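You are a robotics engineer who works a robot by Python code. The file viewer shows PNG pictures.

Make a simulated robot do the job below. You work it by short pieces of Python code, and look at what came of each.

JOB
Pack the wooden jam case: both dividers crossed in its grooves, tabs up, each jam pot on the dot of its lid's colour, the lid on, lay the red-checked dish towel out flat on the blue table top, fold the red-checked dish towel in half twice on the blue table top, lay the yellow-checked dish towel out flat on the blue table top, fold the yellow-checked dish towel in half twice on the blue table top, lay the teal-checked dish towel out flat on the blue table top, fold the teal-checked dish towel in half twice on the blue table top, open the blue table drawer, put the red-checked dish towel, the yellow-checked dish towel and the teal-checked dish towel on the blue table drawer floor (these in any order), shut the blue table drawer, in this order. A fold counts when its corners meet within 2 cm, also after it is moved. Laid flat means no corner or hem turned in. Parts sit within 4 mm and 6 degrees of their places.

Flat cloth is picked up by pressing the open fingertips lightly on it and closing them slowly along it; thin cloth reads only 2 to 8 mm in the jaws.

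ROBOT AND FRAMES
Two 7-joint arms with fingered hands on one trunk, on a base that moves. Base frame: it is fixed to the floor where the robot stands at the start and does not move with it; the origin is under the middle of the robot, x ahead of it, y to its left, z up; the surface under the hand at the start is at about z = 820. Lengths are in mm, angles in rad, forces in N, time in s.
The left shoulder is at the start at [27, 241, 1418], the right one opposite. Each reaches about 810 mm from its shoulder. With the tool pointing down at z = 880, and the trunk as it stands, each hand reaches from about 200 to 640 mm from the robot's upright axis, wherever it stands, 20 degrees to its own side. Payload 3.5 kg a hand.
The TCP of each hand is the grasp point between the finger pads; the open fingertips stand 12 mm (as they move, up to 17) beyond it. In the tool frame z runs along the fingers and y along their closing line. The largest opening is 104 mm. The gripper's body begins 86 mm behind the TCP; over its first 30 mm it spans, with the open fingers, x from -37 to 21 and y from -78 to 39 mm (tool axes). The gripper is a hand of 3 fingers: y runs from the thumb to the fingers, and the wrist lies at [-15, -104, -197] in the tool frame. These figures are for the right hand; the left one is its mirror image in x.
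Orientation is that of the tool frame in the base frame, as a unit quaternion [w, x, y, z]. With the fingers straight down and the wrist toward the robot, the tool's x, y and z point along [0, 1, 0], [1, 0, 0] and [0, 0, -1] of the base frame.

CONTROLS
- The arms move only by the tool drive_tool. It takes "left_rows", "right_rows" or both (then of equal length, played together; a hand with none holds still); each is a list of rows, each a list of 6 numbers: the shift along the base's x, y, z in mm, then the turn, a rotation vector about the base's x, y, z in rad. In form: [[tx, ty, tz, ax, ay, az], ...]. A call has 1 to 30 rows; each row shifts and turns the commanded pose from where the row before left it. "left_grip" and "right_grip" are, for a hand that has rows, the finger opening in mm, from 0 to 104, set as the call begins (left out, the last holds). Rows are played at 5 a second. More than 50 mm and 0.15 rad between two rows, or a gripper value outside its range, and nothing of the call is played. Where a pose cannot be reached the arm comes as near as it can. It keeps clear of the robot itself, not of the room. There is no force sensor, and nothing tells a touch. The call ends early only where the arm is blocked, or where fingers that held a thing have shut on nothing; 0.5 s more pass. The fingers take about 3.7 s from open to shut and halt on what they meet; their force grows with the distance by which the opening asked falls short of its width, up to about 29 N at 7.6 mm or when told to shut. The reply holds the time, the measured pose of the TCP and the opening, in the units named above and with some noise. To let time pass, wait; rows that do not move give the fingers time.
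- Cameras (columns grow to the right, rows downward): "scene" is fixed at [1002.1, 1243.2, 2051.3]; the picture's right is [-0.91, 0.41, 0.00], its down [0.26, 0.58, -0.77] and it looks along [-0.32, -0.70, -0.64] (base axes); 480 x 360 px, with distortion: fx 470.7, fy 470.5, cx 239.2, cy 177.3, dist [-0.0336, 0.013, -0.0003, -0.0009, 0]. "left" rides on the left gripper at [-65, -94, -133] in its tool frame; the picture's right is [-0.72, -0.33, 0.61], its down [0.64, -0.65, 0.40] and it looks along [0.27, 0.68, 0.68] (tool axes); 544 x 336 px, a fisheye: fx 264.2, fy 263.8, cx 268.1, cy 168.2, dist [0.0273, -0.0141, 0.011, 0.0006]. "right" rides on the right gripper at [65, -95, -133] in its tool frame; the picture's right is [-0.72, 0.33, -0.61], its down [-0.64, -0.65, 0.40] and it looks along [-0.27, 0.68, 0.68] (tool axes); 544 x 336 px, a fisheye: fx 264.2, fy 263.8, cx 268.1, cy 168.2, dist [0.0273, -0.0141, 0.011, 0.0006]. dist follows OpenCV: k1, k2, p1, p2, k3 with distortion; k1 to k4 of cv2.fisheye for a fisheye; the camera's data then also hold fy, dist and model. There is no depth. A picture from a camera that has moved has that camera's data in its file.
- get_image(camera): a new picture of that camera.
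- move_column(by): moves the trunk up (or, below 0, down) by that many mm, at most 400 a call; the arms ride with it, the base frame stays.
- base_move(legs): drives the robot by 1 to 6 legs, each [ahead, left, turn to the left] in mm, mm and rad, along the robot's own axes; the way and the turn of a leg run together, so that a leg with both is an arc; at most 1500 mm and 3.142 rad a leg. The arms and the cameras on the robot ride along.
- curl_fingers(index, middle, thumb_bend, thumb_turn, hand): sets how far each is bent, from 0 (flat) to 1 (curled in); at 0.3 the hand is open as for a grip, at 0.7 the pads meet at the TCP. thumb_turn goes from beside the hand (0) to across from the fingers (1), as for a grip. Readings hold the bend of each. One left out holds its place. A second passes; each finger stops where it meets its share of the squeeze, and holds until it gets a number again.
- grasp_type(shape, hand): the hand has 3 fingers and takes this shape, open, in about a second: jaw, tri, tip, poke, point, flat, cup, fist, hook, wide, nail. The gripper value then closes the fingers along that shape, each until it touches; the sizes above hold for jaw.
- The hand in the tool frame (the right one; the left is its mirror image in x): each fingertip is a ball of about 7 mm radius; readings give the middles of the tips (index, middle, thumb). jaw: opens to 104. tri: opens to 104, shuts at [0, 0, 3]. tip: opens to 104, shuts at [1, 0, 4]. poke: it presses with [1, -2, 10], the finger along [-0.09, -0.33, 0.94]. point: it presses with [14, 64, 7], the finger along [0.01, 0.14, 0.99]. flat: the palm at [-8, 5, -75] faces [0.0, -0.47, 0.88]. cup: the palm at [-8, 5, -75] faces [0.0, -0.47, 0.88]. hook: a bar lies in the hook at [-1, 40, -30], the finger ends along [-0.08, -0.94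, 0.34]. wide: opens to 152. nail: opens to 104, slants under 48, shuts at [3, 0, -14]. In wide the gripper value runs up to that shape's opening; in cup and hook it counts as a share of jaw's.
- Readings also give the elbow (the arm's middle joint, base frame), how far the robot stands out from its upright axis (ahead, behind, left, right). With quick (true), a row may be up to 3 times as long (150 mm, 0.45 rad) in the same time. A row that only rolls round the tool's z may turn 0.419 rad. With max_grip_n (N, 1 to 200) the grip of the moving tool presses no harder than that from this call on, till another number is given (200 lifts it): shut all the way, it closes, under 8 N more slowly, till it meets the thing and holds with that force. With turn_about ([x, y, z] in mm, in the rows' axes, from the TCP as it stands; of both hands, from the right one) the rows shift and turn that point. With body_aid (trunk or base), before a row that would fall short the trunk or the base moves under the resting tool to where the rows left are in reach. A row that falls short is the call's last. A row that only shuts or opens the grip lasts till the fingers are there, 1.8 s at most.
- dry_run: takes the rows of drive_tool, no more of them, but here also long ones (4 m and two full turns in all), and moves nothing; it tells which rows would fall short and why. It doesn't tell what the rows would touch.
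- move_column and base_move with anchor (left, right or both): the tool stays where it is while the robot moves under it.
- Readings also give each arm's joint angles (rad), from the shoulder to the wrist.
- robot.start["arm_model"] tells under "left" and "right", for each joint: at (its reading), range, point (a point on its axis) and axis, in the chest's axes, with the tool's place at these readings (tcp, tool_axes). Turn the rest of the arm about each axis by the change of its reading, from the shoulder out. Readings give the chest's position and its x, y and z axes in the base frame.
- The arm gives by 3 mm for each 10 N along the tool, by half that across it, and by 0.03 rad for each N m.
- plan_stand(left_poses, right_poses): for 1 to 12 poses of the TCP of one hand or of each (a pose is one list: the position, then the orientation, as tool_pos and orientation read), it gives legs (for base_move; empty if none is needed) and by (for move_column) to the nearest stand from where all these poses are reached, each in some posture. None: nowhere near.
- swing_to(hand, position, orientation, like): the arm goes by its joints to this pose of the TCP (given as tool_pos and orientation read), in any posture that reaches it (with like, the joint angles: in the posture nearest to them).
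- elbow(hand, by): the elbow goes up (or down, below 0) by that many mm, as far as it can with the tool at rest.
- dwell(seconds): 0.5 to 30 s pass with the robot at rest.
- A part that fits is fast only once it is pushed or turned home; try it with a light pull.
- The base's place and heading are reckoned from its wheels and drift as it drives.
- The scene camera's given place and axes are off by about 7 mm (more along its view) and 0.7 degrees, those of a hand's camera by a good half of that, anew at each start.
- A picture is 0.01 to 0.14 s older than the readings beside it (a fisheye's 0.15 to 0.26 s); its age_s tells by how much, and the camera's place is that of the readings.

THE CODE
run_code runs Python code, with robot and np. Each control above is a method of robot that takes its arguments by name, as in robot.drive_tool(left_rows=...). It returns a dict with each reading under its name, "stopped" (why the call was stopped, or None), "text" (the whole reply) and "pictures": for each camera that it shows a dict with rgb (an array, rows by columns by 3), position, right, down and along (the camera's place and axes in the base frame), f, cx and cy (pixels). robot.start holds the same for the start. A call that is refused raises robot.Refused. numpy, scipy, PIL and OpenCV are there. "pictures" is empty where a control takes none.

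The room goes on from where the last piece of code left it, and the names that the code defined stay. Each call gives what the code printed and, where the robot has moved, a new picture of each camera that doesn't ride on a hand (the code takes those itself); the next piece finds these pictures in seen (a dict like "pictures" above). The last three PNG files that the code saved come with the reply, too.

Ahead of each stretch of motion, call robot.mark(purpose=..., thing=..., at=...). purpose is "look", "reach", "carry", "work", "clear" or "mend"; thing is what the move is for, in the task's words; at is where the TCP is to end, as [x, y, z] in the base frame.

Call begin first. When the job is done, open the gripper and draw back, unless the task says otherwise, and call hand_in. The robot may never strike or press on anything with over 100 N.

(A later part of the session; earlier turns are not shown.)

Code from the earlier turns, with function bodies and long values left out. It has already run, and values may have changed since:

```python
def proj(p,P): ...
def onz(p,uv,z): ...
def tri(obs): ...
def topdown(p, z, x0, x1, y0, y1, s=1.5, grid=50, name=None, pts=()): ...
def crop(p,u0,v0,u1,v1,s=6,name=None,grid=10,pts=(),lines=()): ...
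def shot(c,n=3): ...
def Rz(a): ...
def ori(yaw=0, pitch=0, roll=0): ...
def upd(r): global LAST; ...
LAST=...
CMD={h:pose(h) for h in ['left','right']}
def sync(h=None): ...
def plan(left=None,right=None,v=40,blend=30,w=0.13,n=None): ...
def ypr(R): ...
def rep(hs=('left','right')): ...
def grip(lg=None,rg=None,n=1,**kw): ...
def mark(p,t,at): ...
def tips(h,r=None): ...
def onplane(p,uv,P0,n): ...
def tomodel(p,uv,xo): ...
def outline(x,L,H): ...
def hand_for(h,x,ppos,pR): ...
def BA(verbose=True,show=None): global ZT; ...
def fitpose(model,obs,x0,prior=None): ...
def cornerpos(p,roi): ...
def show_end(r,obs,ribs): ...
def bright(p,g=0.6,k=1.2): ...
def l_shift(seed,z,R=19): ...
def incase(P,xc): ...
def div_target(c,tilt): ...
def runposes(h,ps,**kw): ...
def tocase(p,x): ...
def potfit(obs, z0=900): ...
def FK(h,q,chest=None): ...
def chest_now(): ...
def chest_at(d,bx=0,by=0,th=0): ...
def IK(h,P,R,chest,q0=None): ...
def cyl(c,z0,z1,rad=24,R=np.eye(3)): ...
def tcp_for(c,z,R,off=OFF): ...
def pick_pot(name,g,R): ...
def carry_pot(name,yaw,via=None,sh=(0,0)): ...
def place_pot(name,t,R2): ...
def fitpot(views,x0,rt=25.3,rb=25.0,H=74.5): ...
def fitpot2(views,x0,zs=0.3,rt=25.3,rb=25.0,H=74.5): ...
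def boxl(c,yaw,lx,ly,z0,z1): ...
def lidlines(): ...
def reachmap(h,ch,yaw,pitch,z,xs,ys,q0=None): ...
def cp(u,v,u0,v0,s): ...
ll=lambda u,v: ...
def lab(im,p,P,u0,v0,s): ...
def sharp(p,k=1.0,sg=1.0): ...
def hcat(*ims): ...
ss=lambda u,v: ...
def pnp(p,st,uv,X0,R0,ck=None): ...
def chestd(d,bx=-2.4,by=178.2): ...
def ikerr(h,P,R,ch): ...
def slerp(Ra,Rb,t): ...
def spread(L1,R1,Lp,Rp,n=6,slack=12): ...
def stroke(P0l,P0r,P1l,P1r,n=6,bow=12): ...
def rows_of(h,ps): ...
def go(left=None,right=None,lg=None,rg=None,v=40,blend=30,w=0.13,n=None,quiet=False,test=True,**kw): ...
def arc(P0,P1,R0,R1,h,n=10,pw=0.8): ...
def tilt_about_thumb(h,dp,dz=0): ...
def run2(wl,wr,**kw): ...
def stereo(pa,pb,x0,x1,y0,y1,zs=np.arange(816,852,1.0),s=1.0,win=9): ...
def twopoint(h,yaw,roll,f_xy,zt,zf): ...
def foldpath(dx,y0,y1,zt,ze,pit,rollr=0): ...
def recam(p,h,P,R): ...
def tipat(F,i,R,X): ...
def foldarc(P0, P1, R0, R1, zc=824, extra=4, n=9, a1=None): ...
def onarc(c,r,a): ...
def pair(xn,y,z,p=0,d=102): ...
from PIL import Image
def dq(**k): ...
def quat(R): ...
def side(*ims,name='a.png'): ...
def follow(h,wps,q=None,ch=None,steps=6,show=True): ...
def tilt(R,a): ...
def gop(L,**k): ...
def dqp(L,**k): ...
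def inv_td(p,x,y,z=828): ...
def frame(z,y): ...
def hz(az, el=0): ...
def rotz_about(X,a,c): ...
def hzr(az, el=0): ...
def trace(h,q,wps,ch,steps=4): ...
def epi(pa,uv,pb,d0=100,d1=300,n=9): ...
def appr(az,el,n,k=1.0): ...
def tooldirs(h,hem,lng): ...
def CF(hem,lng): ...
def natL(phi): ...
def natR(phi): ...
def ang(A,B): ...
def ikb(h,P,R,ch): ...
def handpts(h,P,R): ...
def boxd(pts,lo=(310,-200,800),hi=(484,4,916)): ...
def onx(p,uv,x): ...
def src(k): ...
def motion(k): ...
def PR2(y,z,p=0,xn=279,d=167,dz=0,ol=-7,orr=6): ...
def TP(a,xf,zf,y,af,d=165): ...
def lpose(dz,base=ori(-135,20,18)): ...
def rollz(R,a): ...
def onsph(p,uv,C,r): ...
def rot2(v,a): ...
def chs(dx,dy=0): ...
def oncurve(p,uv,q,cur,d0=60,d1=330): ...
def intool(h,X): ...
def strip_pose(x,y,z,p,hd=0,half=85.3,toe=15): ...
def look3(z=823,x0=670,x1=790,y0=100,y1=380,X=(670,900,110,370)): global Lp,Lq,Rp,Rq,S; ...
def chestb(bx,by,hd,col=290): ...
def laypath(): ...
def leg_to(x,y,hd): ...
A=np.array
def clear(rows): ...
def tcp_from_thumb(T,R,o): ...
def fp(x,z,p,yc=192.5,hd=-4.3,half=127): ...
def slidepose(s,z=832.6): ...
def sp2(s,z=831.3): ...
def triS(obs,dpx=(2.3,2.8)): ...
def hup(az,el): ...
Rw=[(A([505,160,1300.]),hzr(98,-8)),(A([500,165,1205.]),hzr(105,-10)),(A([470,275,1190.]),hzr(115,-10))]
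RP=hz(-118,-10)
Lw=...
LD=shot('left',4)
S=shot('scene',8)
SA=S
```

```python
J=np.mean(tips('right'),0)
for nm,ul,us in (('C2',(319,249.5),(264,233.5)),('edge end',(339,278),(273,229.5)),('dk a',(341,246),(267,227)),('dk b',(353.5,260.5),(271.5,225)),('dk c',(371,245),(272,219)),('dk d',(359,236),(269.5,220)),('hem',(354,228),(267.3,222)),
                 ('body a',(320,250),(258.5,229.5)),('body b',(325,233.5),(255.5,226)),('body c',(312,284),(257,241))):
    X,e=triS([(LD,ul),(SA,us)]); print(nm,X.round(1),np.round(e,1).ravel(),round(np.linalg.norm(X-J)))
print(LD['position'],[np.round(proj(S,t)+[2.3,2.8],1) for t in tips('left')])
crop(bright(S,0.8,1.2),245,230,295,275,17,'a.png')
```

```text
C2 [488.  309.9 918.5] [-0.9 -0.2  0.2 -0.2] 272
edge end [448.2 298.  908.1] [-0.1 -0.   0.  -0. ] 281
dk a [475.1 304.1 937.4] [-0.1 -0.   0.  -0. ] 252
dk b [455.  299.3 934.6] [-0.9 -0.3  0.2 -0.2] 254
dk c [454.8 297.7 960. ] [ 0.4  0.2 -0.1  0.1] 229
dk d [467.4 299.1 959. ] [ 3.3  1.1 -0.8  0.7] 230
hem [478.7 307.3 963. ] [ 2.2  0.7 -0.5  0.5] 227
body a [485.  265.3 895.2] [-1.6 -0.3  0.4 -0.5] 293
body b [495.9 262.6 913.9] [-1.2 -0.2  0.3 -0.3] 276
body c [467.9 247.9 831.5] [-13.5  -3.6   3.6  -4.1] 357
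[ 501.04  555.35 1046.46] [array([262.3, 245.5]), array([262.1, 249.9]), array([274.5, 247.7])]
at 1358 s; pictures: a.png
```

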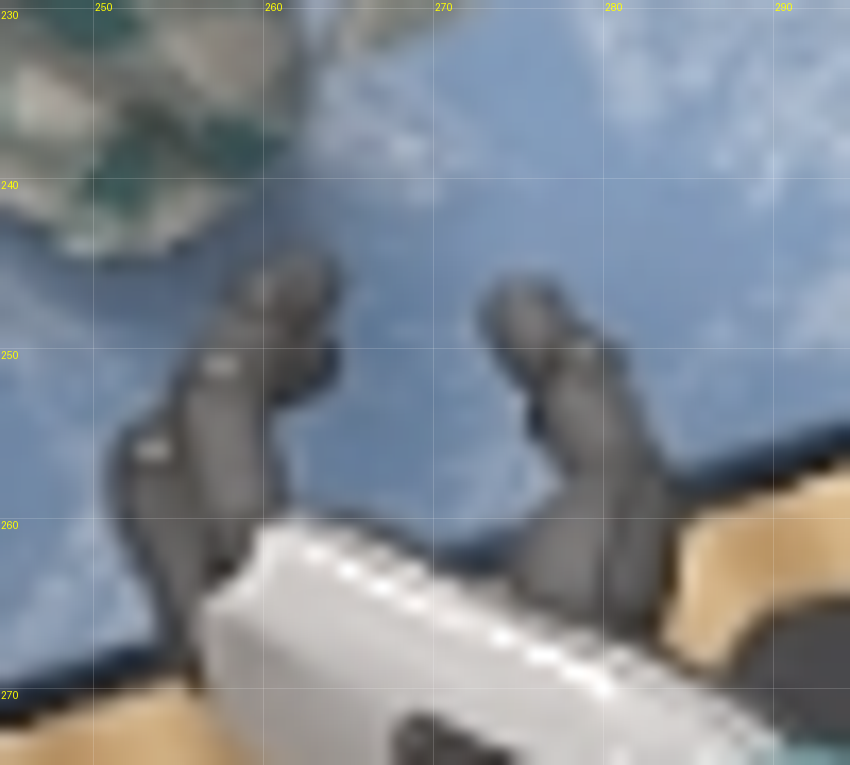

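```python
RP=hz(-136,-6)
Gt=A([469.,304.5,934.5]); P0=Gt+42*A([np.cos(np.radians(17)),np.sin(np.radians(17)),0])
Lw=[(A([520,360,948.]),hz(-128,-8)),(P0,RP)]
print(dq(left=Lw+[(Gt,RP)],v=14)); follow('left',Lw+[(Gt,RP)])
mark('reach','teal-checked dish towel',Gt)
go(left=Lw,lg=28,v=13,blend=15)
upd(robot.dwell(seconds=0.5))
LE=shot('left',3);S=shot('scene',4)
side(crop(bright(LE,0.6,1.3),240,150,400,300,6,None,pts=[A([488,309.9,918.5]),A([475.1,304.1,937.4]),A([455,299.3,934.6]),A([448.2,298,908.1])]),crop(bright(S,0.8,1.2),240,205,285,255,14,None),name='a.png')
```

```text
every row is in reach
   [520. 360. 948.] [ 1.08  0.5  -0.24  0.73  1.96 -1.81 -0.08] 0.0 [290. 506. 977.]
   [509.16 316.78 934.5 ] [ 1.13  0.39 -0.3   0.62  1.94 -1.87 -0.14] 0.0 [307. 475. 978.]
   [469.  304.5 934.5] [ 0.88  0.45 -0.23  1.05  2.01 -1.77  0.05] 0.0 [260. 494. 931.]
t 1360.4 rows 10 stopped None
left [509.1 316.5 934.3] [-46.1  -0.5 -83.9] w 26.7 err [-0.1 -0.3 -0.2] [ 0.5  0.2 -0.1] q [1.12, 0.39, -0.29, 0.63, 1.92, -1.87, -0.13] elb [307.0, 474.0, 978.0]
at 1361 s; pictures: scene, a.png
```

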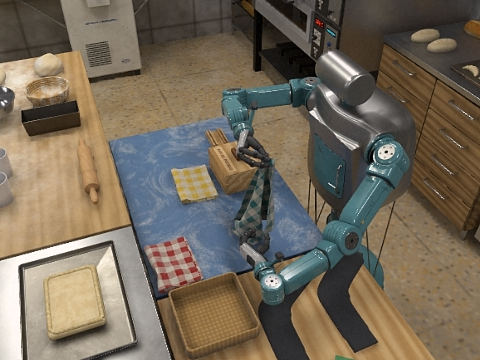

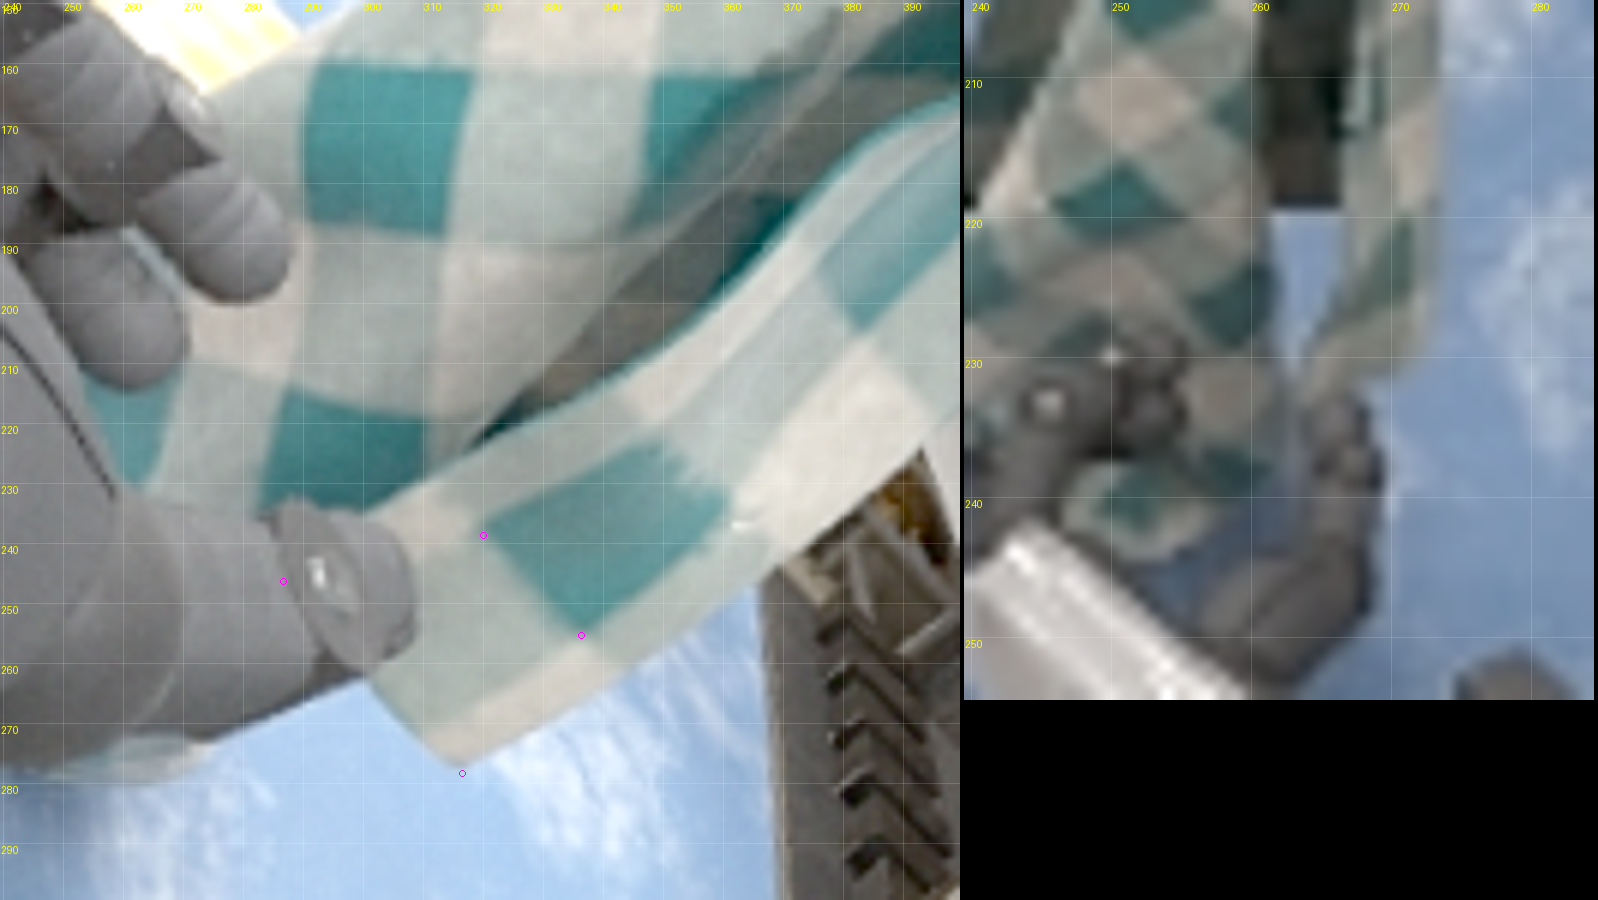

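```python
for nm,a,b in (('dk a',(341,246),(318.5,237.5)),('dk b',(353.5,260.5),(336,255)),('edge end',(339,278),(316,277.5)),('dk d',(359,236),(348,222))):
    X,e=tri([(LD,a),(LE,b)]); print(nm,X.round(1),np.round(e,1).ravel())
Gt=A([468.,304.,935.])
go(left=[(Gt,RP)],v=8)
LF=shot('left',2);S=shot('scene',3)
side(crop(bright(LF,0.6,1.3),220,150,380,300,6,None,pts=[A([488,309.9,918.5]),A([475.1,304.1,937.4]),A([455,299.3,934.6]),A([448.2,298,908.1])]),crop(bright(S,0.8,1.2),245,205,290,255,14,None),name='a.png')
```

```text
dk a [474.3 297.8 934.7] [-0.1  0.1  0.1 -0.1]
dk b [453.3 294.7 932.8] [-0.2  0.1  0.2 -0.2]
edge end [447.3 294.1 906.1] [ 0. -0. -0.  0.]
dk d [471.1 303.1 959.2] [ 0.4 -0.5 -0.5  0.7]
t 1362.6 rows 7 stopped None
left [468.  303.9 935.2] [-46.   -0.3 -84. ] w 26.7 err [ 0.  -0.1  0.2] [0.2 0.2 0. ] q [0.88, 0.46, -0.25, 1.07, 2.02, -1.76, 0.05] elb [259.0, 496.0, 931.0]
at 1363 s; pictures: scene, a.png
```

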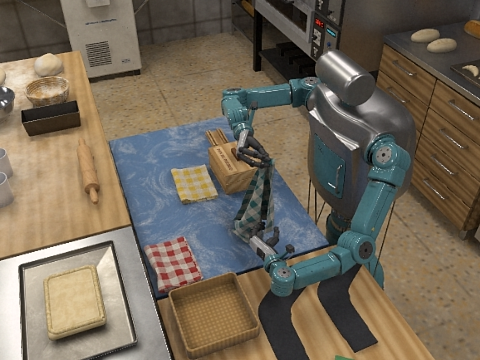

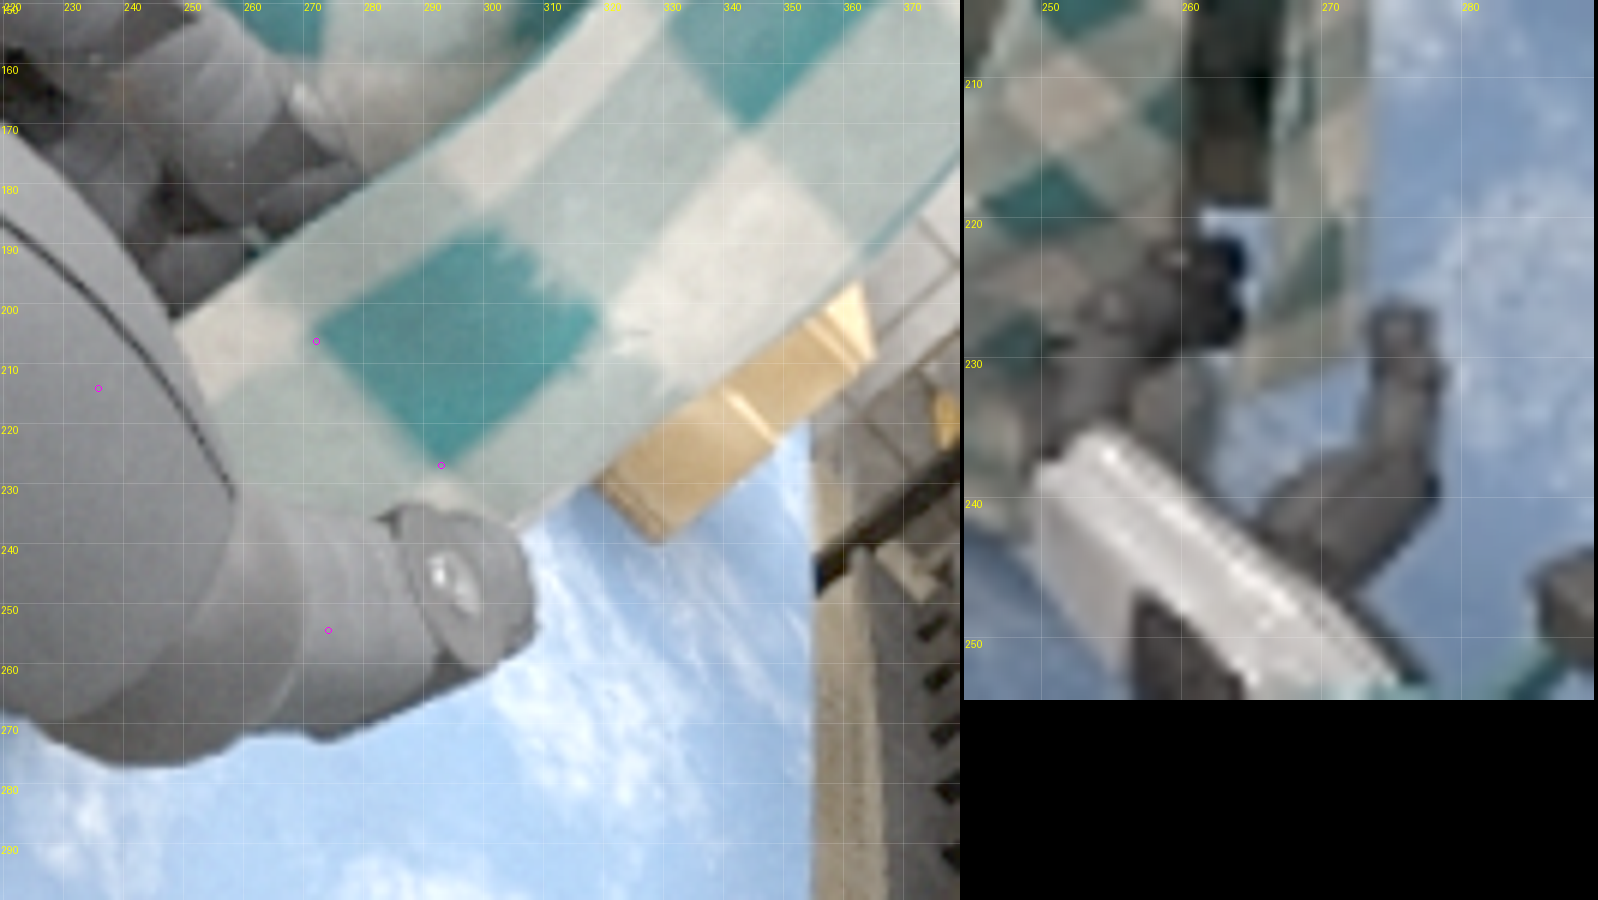

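```python
go(left=[(A([469.5,301,933.5]),RP)],lg=0,n=6,max_grip_n=17)
grip(lg=0,n=1)
print(tips('left').round(1), np.linalg.norm(np.mean(tips('left'),0)-np.mean(tips('right'),0)))
LF=shot('left',2);S=shot('scene',3);Rp=shot('right',2)
side(crop(bright(LF,0.6,1.3),220,120,380,300,5,None),crop(bright(S,0.8,1.2),235,150,290,255,8,None),name='a.png')
```

```text
t 1365.4 rows 6 stopped None
left [469.4 301.3 934.1] [-46.   -0.3 -84.1] w 0.0 err [-0.1  0.3  0.6] [ 0.2  0.3 -0. ] q [0.88, 0.45, -0.25, 1.06, 2.02, -1.76, 0.05] elb [260.0, 494.0, 931.0]
t 1365.8 stopped None [('left', 0.0, [469.4, 301.3, 934.1])]
[[469.8 292.5 939.1]
 [469.3 296.7 922.4]
 [463.  301.9 934.6]] 256.34188534884527
at 1367 s; pictures: scene, a.png
```

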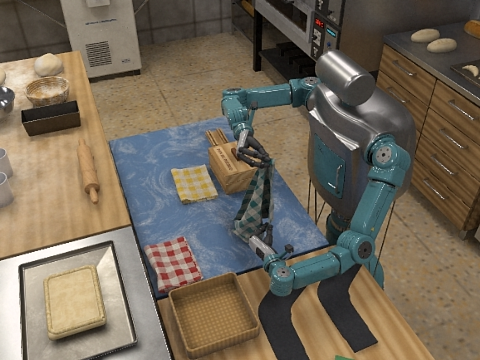

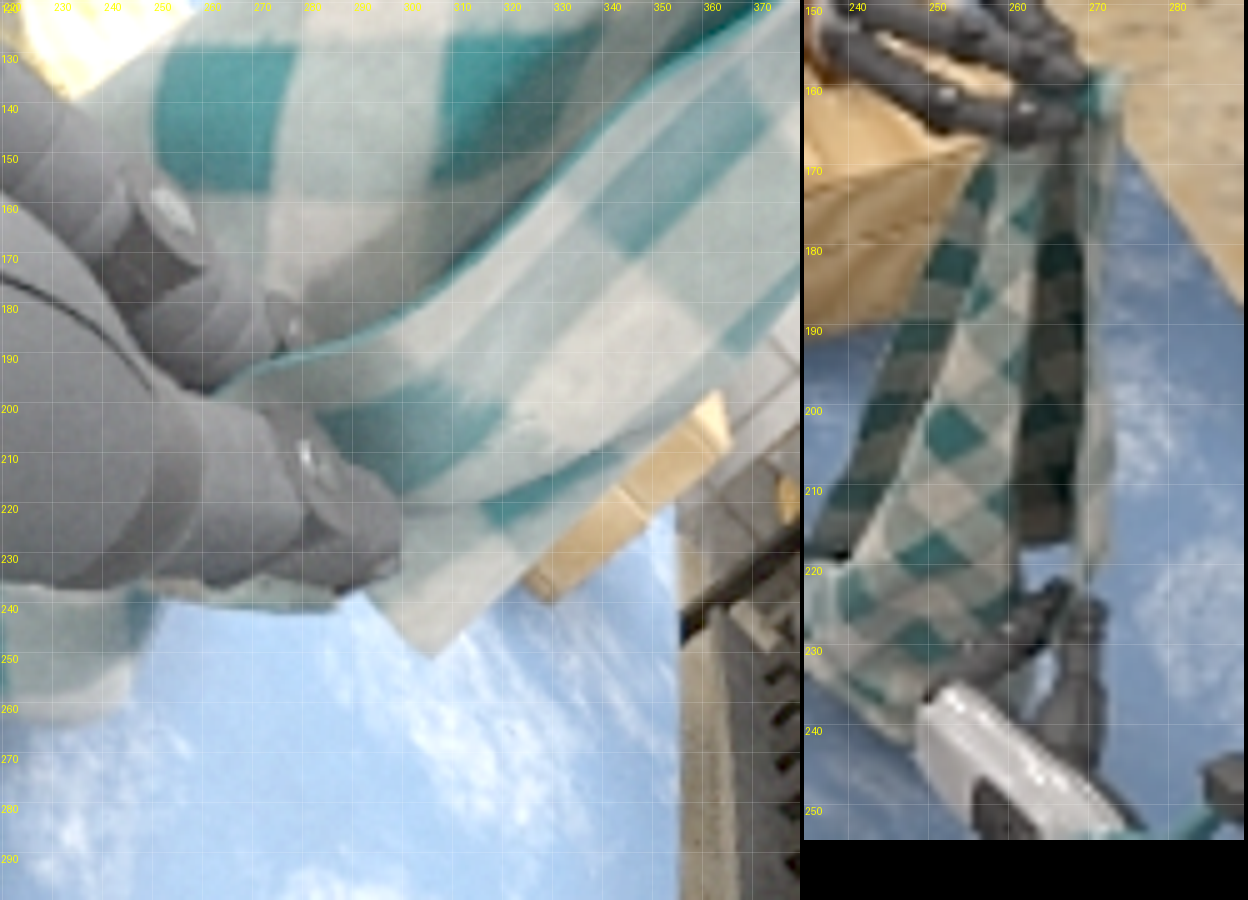

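```python
u_t=A([-0.62,0,0.785]); v_t=A([-0.785,0,-0.62]); Mt=np.c_[v_t,u_t,np.cross(v_t,u_t)]; print(np.cross(v_t,u_t))
NR=Rz(-4)@Mt.T   # natural right pose for the lay
chB=chestb(-125,150,0)
res=[]
for yaw in range(50,141,10):
  for p in range(5,46,10):
    for r in range(-30,31,10):
        R=ori(yaw,p,r); P=A([266,62,839.]); hp=handpts('right',P,R)
        far=np.linalg.norm(hp-P,axis=1)>40
        on=(hp[:,0]>228)&far
        if hp[on][:,2].min()<835 if on.any() else False: continue
        d=boxd(hp,lo=(310,-205,800),hi=(481,-5,917))
        if d<12: continue
        res.append((round(ang(R,NR)),yaw,p,r,round(d)))
res.sort()
for x in res[:14]:
    e,q=ikb('right',A([266,62,839.]),ori(*x[1:4]),chB); print(x,round(e,1),None if q is None else q.round(2))
```

```text
[0. 1. 0.]
(62, 70, 45, 10, 19) 0.0 [ 0.12  0.39 -0.07  2.01  1.7  -1.19 -1.06]
(62, 80, 45, 0, 17) 0.0 [ 0.14  0.38 -0.07  2.01  1.7  -1.24 -1.18]
(62, 90, 45, -10, 14) 0.0 [ 0.15  0.41 -0.09  2.    1.74 -1.24 -1.32]
(69, 60, 45, 10, 22) 0.0 [ 0.02  0.56 -0.17  2.13  1.69 -0.83 -1.02]
(69, 70, 45, 0, 33) 0.0 [ 0.03  0.53 -0.15  2.13  1.68 -0.9  -1.13]
(69, 80, 45, -10, 36) 0.0 [ 0.03  0.46 -0.11  2.12  1.67 -1.   -1.27]
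(70, 60, 35, 20, 19) 0.0 [ 0.16  0.39 -0.08  2.08  1.52 -1.23 -0.73]
(70, 70, 35, 10, 15) 0.0 [ 0.19  0.44 -0.13  2.09  1.53 -1.22 -0.84]
(70, 80, 35, 0, 15) 0.0 [ 0.2   0.45 -0.14  2.1   1.53 -1.25 -0.98]
(70, 90, 35, -10, 19) 0.0 [ 0.2   0.43 -0.12  2.1   1.54 -1.28 -1.14]
(70, 100, 35, -20, 18) 0.0 [ 0.21  0.5  -0.18  2.08  1.64 -1.21 -1.34]
(70, 110, 35, -30, 14) 0.0 [ 0.21  0.53 -0.2   2.05  1.74 -1.2  -1.56]
(76, 50, 35, 20, 20) 0.0 [ 0.09  0.65 -0.25  2.2   1.48 -0.79 -0.57]
(76, 60, 35, 10, 32) 0.0 [ 0.09  0.52 -0.16  2.21  1.41 -0.99 -0.7 ]
at 1367 s; pictures: none, as the robot has not moved
```

```python
NR=Rz(-6)@Mt.T
P=A([270,86,842.])
res=[]
for yaw in range(50,151,10):
  for p in range(5,56,5):
    for r in range(-30,31,10):
        R=ori(yaw,p,r); hp=handpts('right',P,R)
        far=np.linalg.norm(hp-P,axis=1)>40
        on=(hp[:,0]>215)&far
        if on.any() and hp[on][:,2].min()<840: continue
        d=boxd(hp,lo=(310,-205,800),hi=(481,-3,917))
        if d<15: continue
        res.append((round(ang(R,NR)),yaw,p,r,round(d),(P+R@A([-15,-104,-197])).round().tolist()))
res.sort()
seen_=set()
for x in res:
    k=(x[0]//3,int(x[5][2]//25))
    if k in seen_: continue
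    seen_.add(k)
    q,e,el=IK('right',P,ori(*x[1:4]),chB,np.array([1.2,0.5,-1.0,1.8,1.3,-1.0,-0.6])); print(x,round(e,1),q.round(2),el.round())
    if len(seen_)>11: break
print(LAST['right_joint angles'])
```

```text
(68, 70, 45, 0, 41, [211.0, -119.0, 908.0]) 0.0 [ 0.32  0.9  -0.67  2.14  1.94 -0.4  -1.21] [  12. -315.  926.]
(68, 90, 35, -10, 18, [251.0, -112.0, 943.0]) 0.0 [ 0.57  0.9  -0.78  2.1   1.83 -0.65 -1.16] [  57. -314.  942.]
(71, 60, 40, 10, 42, [211.0, -114.0, 922.0]) 0.0 [ 0.41  0.95 -0.76  2.18  1.67 -0.35 -0.76] [  26. -324.  940.]
(71, 70, 40, 0, 40, [214.0, -113.0, 926.0]) 0.0 [ 0.43  0.94 -0.76  2.18  1.69 -0.39 -0.9 ] [  28. -323.  941.]
(72, 50, 30, 30, 18, [245.0, -117.0, 931.0]) 0.0 [ 0.57  0.94 -0.83  2.09  1.78 -0.51 -0.49] [  53. -321.  949.]
(72, 80, 30, 0, 22, [252.0, -102.0, 961.0]) 0.0 [ 0.67  0.92 -0.86  2.13  1.65 -0.65 -0.78] [  72. -317.  954.]
(76, 60, 45, 0, 50, [177.0, -106.0, 908.0]) 0.0 [ 0.32  0.97 -0.8   2.25  1.26 -0.12 -0.55] [   7. -327.  939.]
(76, 70, 25, 10, 22, [256.0, -95.0, 972.0]) 0.0 [ 0.75  0.92 -0.92  2.14  1.54 -0.68 -0.46] [  85. -317.  962.]
(76, 80, 25, 0, 22, [254.0, -91.0, 977.0]) 0.0 [ 0.77  0.92 -0.94  2.16  1.53 -0.69 -0.61] [  88. -317.  964.]
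(78, 50, 30, 20, 39, [217.0, -104.0, 946.0]) 0.0 [ 0.52  0.96 -0.82  2.23  1.27 -0.45 -0.12] [  43. -325.  949.]
(78, 50, 40, 10, 44, [177.0, -101.0, 922.0]) 0.0 [ 0.16  0.82 -0.55  2.29  1.08 -0.39 -0.3 ] [ -20. -300.  906.]
(78, 60, 30, 10, 37, [220.0, -99.0, 956.0]) 0.0 [ 0.57  0.95 -0.84  2.24  1.26 -0.5  -0.23] [  52. -324.  952.]
[1.707, 0.354, -1.218, 1.66, 1.676, -0.471, 1.339]
at 1367 s; pictures: none, as the robot has not moved
```

```python
DB=A([-100.,30,0]); ch=chest_now(); ch2=(ch[0]+DB,ch[1])
Lc,Rc=CMD['left'],CMD['right']
HD=-5; lat=A([-np.sin(np.radians(HD)),np.cos(np.radians(HD)),0])
def pair(x,z,half=127,y0=202):   # centre on the towel's axis
    c=A([x,y0+np.tan(np.radians(HD))*(x-276),z]); return c+half*lat,c-half*lat
l0,r0=pair(690,1262)
SP=[((Lc[0]+DB,Lc[1]),(Rc[0]+DB,Rc[1])),
    ((A([440,365,1030.]),hz(-110,-22)),(A([440,235,1240.]),hzr(98,-8))),
    ((A([560,350,1165.]),ori(-5,15,-45)),(A([550,128,1268.]),hzr(78,-3))),
    ((l0,ori(-5,42,-12)),(r0,hzr(60,0)))]
LAY=[SP[-1]]
for x,z,RLx,RRx in ((690,1222,ori(-5,42,-12),hzr(60,0)),(605,1165,ori(-5,35,-12),hzr(68,-8)),(470,1030,ori(-8,25,-12),ori(10,8,58)),(350,908,ori(-15,25,-10),ori(48,25,28)),(277,846,ori(-22,30,-5),ori(72,34,3))):
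    l,r=pair(x,z); LAY.append(((l,RLx),(r,RRx)))
W=SP+LAY[1:]
print([round(np.linalg.norm(a[0]-b[0])) for a,b in W])
for h,i in (('left',0),('right',1)):
    for w,o in zip(W[1:],trace(h,np.array(LAST[h+'_joint angles']),[w[i] for w in W],ch2,steps=8)): print(h,w[i][0].round(),o[0].round(2),round(o[1],1),o[2].round())
cl=[]
for a,b in zip(W[:-1],W[1:]):
    c=[];d=[]
    for s in np.linspace(0,1,8):
        pr=(a[1][0]*(1-s)+b[1][0]*s,slerp(a[1][1],b[1][1],s)); pl=(a[0][0]*(1-s)+b[0][0]*s,slerp(a[0][1],b[0][1],s))
        c.append(boxd(handpts('right',*pr),lo=(310,-205,800),hi=(481,-3,917))); d.append(np.linalg.norm(handpts('right',*pr)[:,None]-handpts('left',*pl)[None],axis=2).min())
    cl.append((round(min(c)),round(min(d))))
print(cl)
```

```text
[258, 247, 245, 254, 254, 254, 254, 254, 254]
left [ 440.  365. 1030.] [ 0.96  0.64 -0.18  1.42  1.79 -1.41  0.39] 0.0 [155. 574. 968.]
left [ 560.  350. 1165.] [ 1.5   0.53 -0.42  1.23  1.3  -1.27  0.46] 0.0 [ 229.  540. 1081.]
left [ 701.  292. 1262.] [ 1.96  0.1  -0.71  0.48  0.82 -0.73  0.16] 0.0 [ 257.  408. 1205.]
left [ 701.  292. 1222.] [ 1.82  0.17 -0.73  0.71  0.74 -0.74  0.29] 0.0 [ 264.  431. 1162.]
left [ 616.  300. 1165.] [ 1.58  0.42 -0.73  1.39  0.65 -1.09  0.6 ] 0.0 [ 247.  504. 1092.]
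left [ 481.  312. 1030.] [ 1.18  0.73 -0.7   2.04  0.67 -1.26  0.85] 0.0 [ 175.  584. 1012.]
left [361. 322. 908.] [ 0.65  1.03 -0.7   2.44  0.37 -0.99  1.01] 0.0 [ 59. 647. 981.]
left [288. 328. 846.] [ 1.83  1.14 -2.54  2.48 -0.66 -0.95  2.06] 9.9 [ 107.  665. 1111.]
right [ 440.  235. 1240.] [ 1.83  0.51 -1.23  1.67  1.39 -0.49  1.75] 0.0 [ 241. -206. 1152.]
right [ 550.  128. 1268.] [ 1.82  0.59 -1.19  1.5   1.15 -0.5   1.94] 0.0 [ 230. -229. 1151.]
right [ 679.   39. 1262.] [ 1.83  0.44 -1.21  0.99  1.05 -0.38  1.89] 0.0 [ 249. -187. 1154.]
right [ 679.   39. 1222.] [ 1.74  0.46 -1.17  1.05  0.91 -0.34  1.99] 0.0 [ 247. -194. 1127.]
right [ 594.   47. 1165.] [ 1.64  0.72 -1.2   1.52  0.92 -0.45  2.01] 0.0 [ 209. -262. 1105.]
right [ 459.   59. 1030.] [ 1.51  0.95 -1.28  1.76  1.82 -0.48  0.69] 0.0 [ 159. -311. 1082.]
right [339.  69. 908.] [ 1.13  1.03 -1.17  2.    1.92 -0.51 -0.29] 0.0 [ 115. -328. 1029.]
right [266.  75. 846.] [ 0.81  1.1  -1.13  2.18  1.9  -0.34 -0.92] 0.0 [  66. -341. 1002.]
[(255, 206), (287, 209), (280, 222), (240, 234), (211, 234), (107, 229), (3, 222), (0, 221)]
at 1367 s; pictures: none, as the robot has not moved
```

```python
BX=dict(lo=(310,-205,800),hi=(481,-3,917))
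def chk(W,ch2):
    for h,i in (('left',0),('right',1)):
        for w,o in zip(W[1:],trace(h,np.array(LAST[h+'_joint angles']),[w[i] for w in W],ch2,steps=8)): print(h,w[i][0].round(),o[0].round(2),round(o[1],1),o[2].round())
    cl=[]
    for a,b in zip(W[:-1],W[1:]):
        c=[];d=[]
        for s in np.linspace(0,1,8):
            pr=(a[1][0]*(1-s)+b[1][0]*s,slerp(a[1][1],b[1][1],s)); pl=(a[0][0]*(1-s)+b[0][0]*s,slerp(a[0][1],b[0][1],s))
            c.append(boxd(handpts('right',*pr),**BX)); d.append(np.linalg.norm(handpts('right',*pr)[:,None]-handpts('left',*pl)[None],axis=2).min())
        cl.append((round(min(c)),round(min(d))))
    print(cl)
DB=A([-110.,25,0]); ch2=(ch[0]+DB,ch[1])
l0,r0=pair(688,1262,y0=206)
SP=[((Lc[0]+DB,Lc[1]),(Rc[0]+DB,Rc[1])),
    ((A([440,365,1030.]),hz(-110,-22)),(A([440,235,1240.]),hzr(98,-8))),
    ((A([560,350,1165.]),ori(-5,15,-45)),(A([550,128,1268.]),hzr(78,-3))),
    ((l0,ori(-5,46,-12)),(r0,hzr(60,0)))]
def mklay(y0=206):
    LAY=[]
    for x,z,RLx,RRx in ((688,1222,ori(-5,46,-12),hzr(60,0)),(605,1165,ori(-5,35,-12),hzr(68,-8)),(470,1030,ori(-10,25,-12),ori(15,8,48)),(350,908,ori(-22,20,-10),ori(55,20,15)),(305,868,ori(-28,18,-8),ori(64,26,5)),(277,846,ori(-33,17,-5),ori(68,30,0))):
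        l,r=pair(x,z,y0=y0); LAY.append(((l,RLx),(r,RRx)))
    return LAY
LAY=mklay()
chk(SP+LAY,ch2)
```

```text
left [ 440.  365. 1030.] [ 1.    0.63 -0.19  1.35  1.79 -1.43  0.36] 0.0 [152. 566. 974.]
left [ 560.  350. 1165.] [ 1.53  0.51 -0.43  1.16  1.31 -1.26  0.41] 0.0 [ 222.  531. 1087.]
left [ 699.  296. 1262.] [ 1.92  0.12 -0.7   0.53  0.81 -0.65  0.14] 0.0 [ 250.  413. 1192.]
left [ 699.  296. 1222.] [ 1.78  0.19 -0.71  0.73  0.73 -0.66  0.26] 0.0 [ 254.  432. 1151.]
left [ 616.  304. 1165.] [ 1.58  0.41 -0.71  1.33  0.67 -1.06  0.55] 0.0 [ 238.  497. 1094.]
left [ 481.  316. 1030.] [ 1.18  0.73 -0.67  1.99  0.73 -1.2   0.76] 0.0 [ 163.  582. 1012.]
left [361. 326. 908.] [ 0.73  1.06 -0.67  2.32  0.71 -0.91  0.75] 0.0 [ 57. 647. 996.]
left [316. 330. 868.] [ 0.58  1.17 -0.7   2.39  0.66 -0.78  0.72] 0.0 [  25.  664. 1009.]
left [288. 332. 846.] [ 0.49  1.23 -0.72  2.43  0.58 -0.71  0.69] 0.0 [  10.  671. 1018.]
right [ 440.  235. 1240.] [ 1.83  0.48 -1.24  1.62  1.43 -0.48  1.7 ] 0.0 [ 235. -202. 1153.]
right [ 550.  128. 1268.] [ 1.84  0.56 -1.21  1.44  1.18 -0.48  1.9 ] 0.0 [ 224. -225. 1154.]
right [ 677.   43. 1262.] [ 1.85  0.39 -1.22  0.91  1.1  -0.36  1.85] 0.0 [ 243. -178. 1158.]
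right [ 677.   43. 1222.] [ 1.75  0.42 -1.19  0.98  0.94 -0.32  1.96] 0.0 [ 242. -186. 1131.]
right [ 594.   51. 1165.] [ 1.65  0.68 -1.21  1.46  0.92 -0.44  1.99] 0.0 [ 207. -256. 1106.]
right [ 459.   63. 1030.] [ 1.6   0.86 -1.31  1.69  1.76 -0.63  0.66] 0.0 [ 171. -299. 1097.]
right [339.  73. 908.] [ 1.39  0.98 -1.38  2.04  1.6  -0.55 -0.03] 0.0 [ 135. -323. 1060.]
right [294.  77. 868.] [ 1.24  1.06 -1.44  2.2   1.31 -0.35 -0.07] 0.0 [ 106. -338. 1042.]
right [266.  79. 846.] [ 1.07  1.1  -1.42  2.26  1.06 -0.24 -0.03] 0.0 [  82. -344. 1024.]
[(254, 206), (287, 209), (280, 222), (240, 234), (211, 234), (111, 225), (13, 210), (10, 209), (19, 209)]
at 1367 s; pictures: none, as the robot has not moved
```

```python
mark('work','teal-checked dish towel',SP[-1][1][0])
r=upd(robot.base_move(legs=[[-108,25,0]])); print(r['stopped'],r['robot x, y, heading']); sync(); rep()
Lw=[w[0] for w in SP[1:]]; Rw=[w[1] for w in SP[1:]]
print(dq(left=Lw,right=Rw,v=22))
rows,end=plan(Lw,Rw,20,30,0.1,None)
pl=CMD['left'][0]+np.cumsum(np.array(rows['left'])[:,:3],0); pr=CMD['right'][0]+np.cumsum(np.array(rows['right'])[:,:3],0)
D=np.linalg.norm(pl-pr,axis=1); print(D.round()); assert D.max()<259
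go(left=Lw,right=Rw,v=20,w=0.1)
upd(robot.dwell(seconds=2.5))
Lp=shot('left',2);Rp=shot('right',2);S=shot('scene',2)
side(Image.fromarray(Lp['rgb']),Image.fromarray(Rp['rgb']),name='b.png')
crop(S,110,70,270,290,5,'a.png')
```

```text
None [-136.1, 152.0, -0.001]
left [360.2 326.6 933.6] [-46.   -0.3 -84.1] w 0.0 err [0. 0. 0.] [0. 0. 0.] q [0.88, 0.45, -0.25, 1.06, 2.02, -1.75, 0.05] elb [151.0, 519.0, 931.0]
right [ 360.5  301.3 1189.8] [24.9  0.1 80.5] w 0.0 err [0. 0. 0.] [0. 0. 0.] q [1.71, 0.35, -1.22, 1.66, 1.68, -0.47, 1.34] elb [248.0, -166.0, 1117.0]
every row is in reach
[255. 251. 248. 246. 245. 245. 246. 243. 240. 237. 236. 236. 236. 238. 240. 243. 244. 243. 243. 243. 244. 245. 247. 250. 253. 254.]
t 1375.0 rows 26 stopped None
left [ 699.7  296.2 1262.1] [ -4.9  46.2 -12.1] w 0.0 err [ 0.6 -0.3  0.1] [-0.1 -0.2 -0. ] q [1.91, 0.12, -0.67, 0.53, 0.79, -0.65, 0.14] elb [250.0, 411.0, 1191.0]
right [ 676.9   43.5 1261.9] [-30.3  -0.1  89.9] w 0.0 err [-0.   0.1 -0.1] [-0.1  0.1 -0.3] q [1.85, 0.39, -1.22, 0.91, 1.08, -0.36, 1.86] elb [243.0, -177.0, 1158.0]
at 1378 s; pictures: scene, b.png, a.png
```

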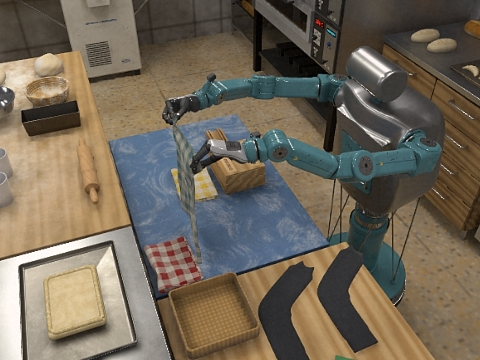

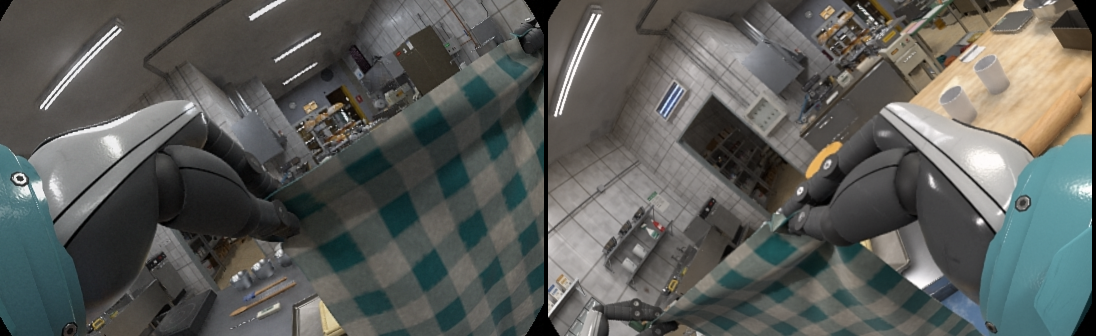

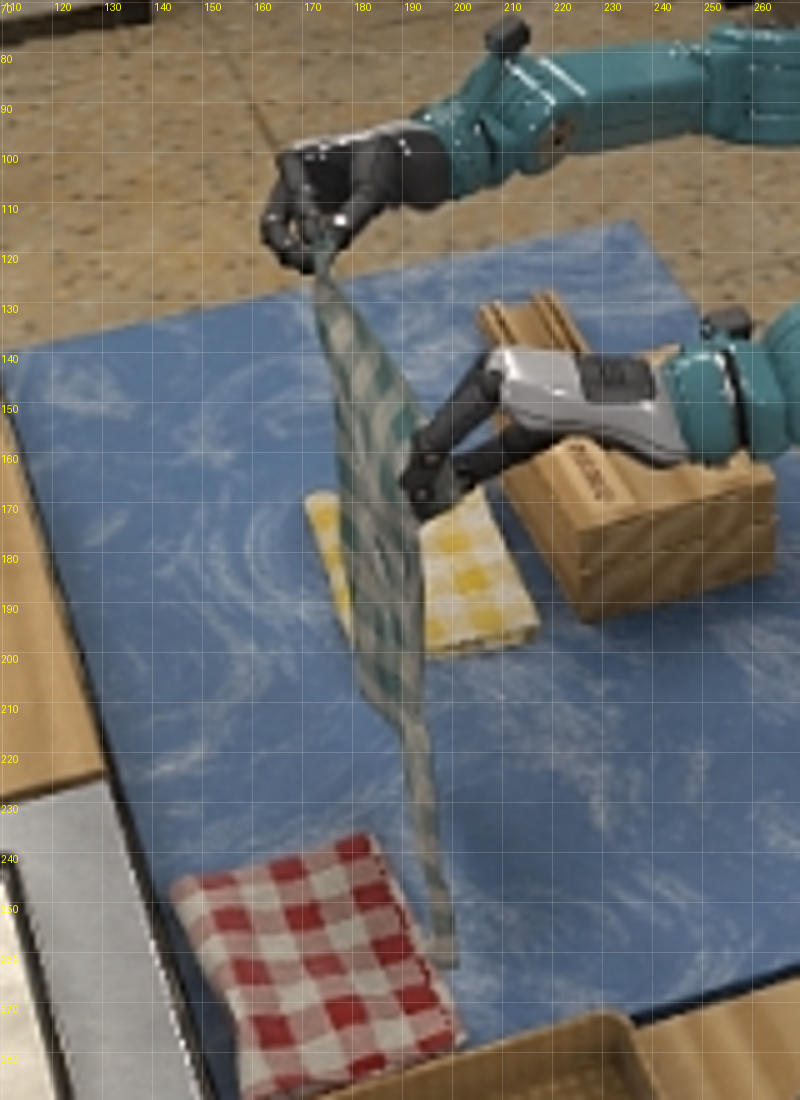

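```python
S=shot('scene',6)
for uv in ((196,263),(201,263),(181,207),(190,216)):
    print(uv,[onz(S,(uv[0]-1.5,uv[1]-2),z).round().tolist() for z in (850,865,880)])
crop(S,165,190,215,275,12,'a.png')
```

```text
(196, 263) [[721.0, 284.0, 850.0], [724.0, 296.0, 865.0], [728.0, 308.0, 880.0]]
(201, 263) [[706.0, 291.0, 850.0], [709.0, 303.0, 865.0], [713.0, 315.0, 880.0]]
(181, 207) [[678.0, 9.0, 850.0], [682.0, 25.0, 865.0], [686.0, 40.0, 880.0]]
(190, 216) [[663.0, 68.0, 850.0], [668.0, 83.0, 865.0], [672.0, 98.0, 880.0]]
at 1378 s; pictures: a.png
```

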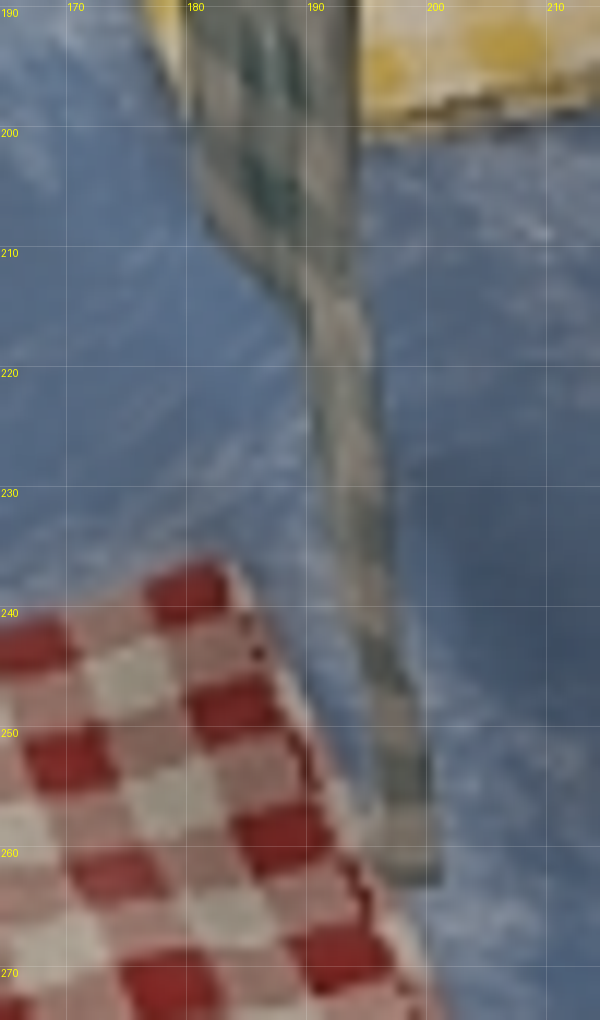

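```python
def pr2(x,z,y0=206,hd=-4.3,half=127):
    c=A([x,y0+np.tan(np.radians(-5))*(x-276),z]); l=A([-np.sin(np.radians(hd)),np.cos(np.radians(hd)),0]); return c+half*l,c-half*l
W=[]
for x,z,RLx,RRx in ((682,1224,ori(-5,46,-12),hzr(60,0)),(595,1167,ori(-5,35,-12),hzr(68,-8)),(462,1032,ori(-10,25,-12),ori(15,8,48))):
    l,r=pr2(x,z); W.append(((l,RLx),(r,RRx)))
print(dq(left=[a for a,b in W],right=[b for a,b in W],v=16))
mark('work','teal-checked dish towel',[266,79,846])
gop(W,v=16,blend=12,w=0.1)
Lp=shot('left',3);Rp=shot('right',3);S=shot('scene',4)
side(Image.fromarray(Lp['rgb']),Image.fromarray(Rp['rgb']),name='b.png')
topdown(S,821,400,780,-60,400,2.4,name='a.png')
```

```text
every row is in reach
t 1382.7 rows 23 stopped None
left [ 470.4  313.4 1031.2] [-10.1  25.1 -11.9] w 0.0 err [-1.1 -3.  -0.8] [ 0.  -0.1 -0.1] q [1.16, 0.74, -0.67, 2.03, 0.72, -1.22, 0.78] elb [160.0, 585.0, 1011.0]
right [ 451.    64.8 1031.6] [14.9  8.  48.3] w 0.0 err [-1.5  1.7 -0.4] [ 0.3  0.1 -0. ] q [1.67, 0.89, -1.41, 1.72, 1.78, -0.57, 0.68] elb [167.0, -303.0, 1111.0]
at 1383 s; pictures: scene, b.png, a.png
```

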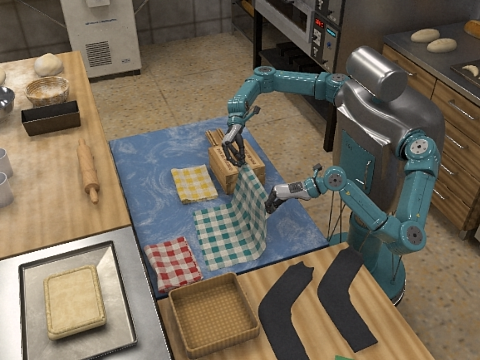

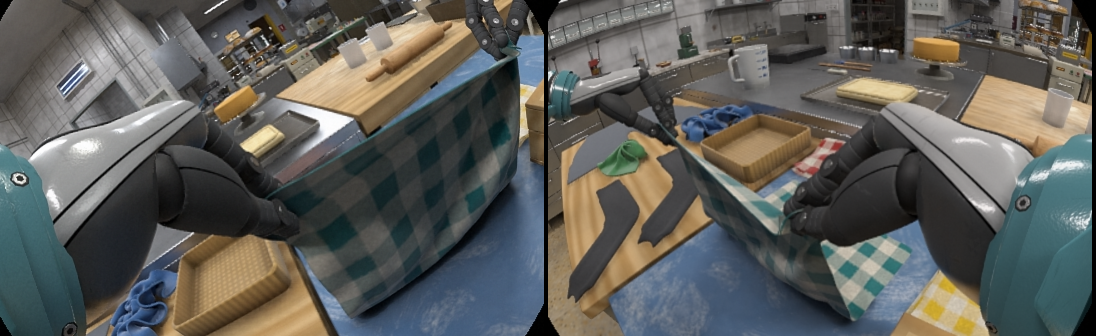

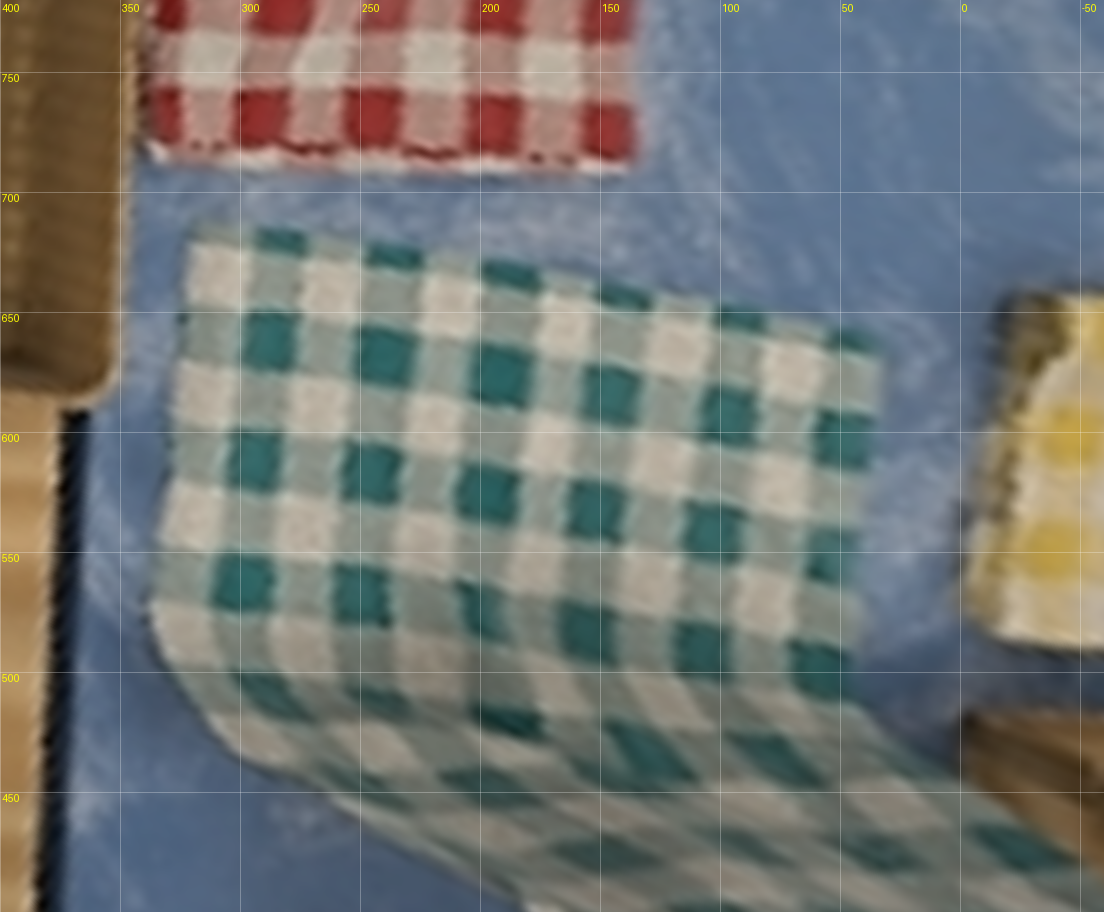

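```python
print('far right',onz(Rp,(362.5,250),821).round(),'right edge',onz(Rp,(335,283),821).round(),'left bend',onz(Lp,(352,318),825).round())
side(topdown(Rp,821,250,720,-80,200,2),topdown(Lp,821,250,720,150,420,2),name='a.png')
crop(Rp,200,180,320,280,7,'b.png')
```

```text
far right [632.  16. 821.] right edge [556.  30. 821.] left bend [510. 324. 825.]
at 1383 s; pictures: a.png, b.png
```

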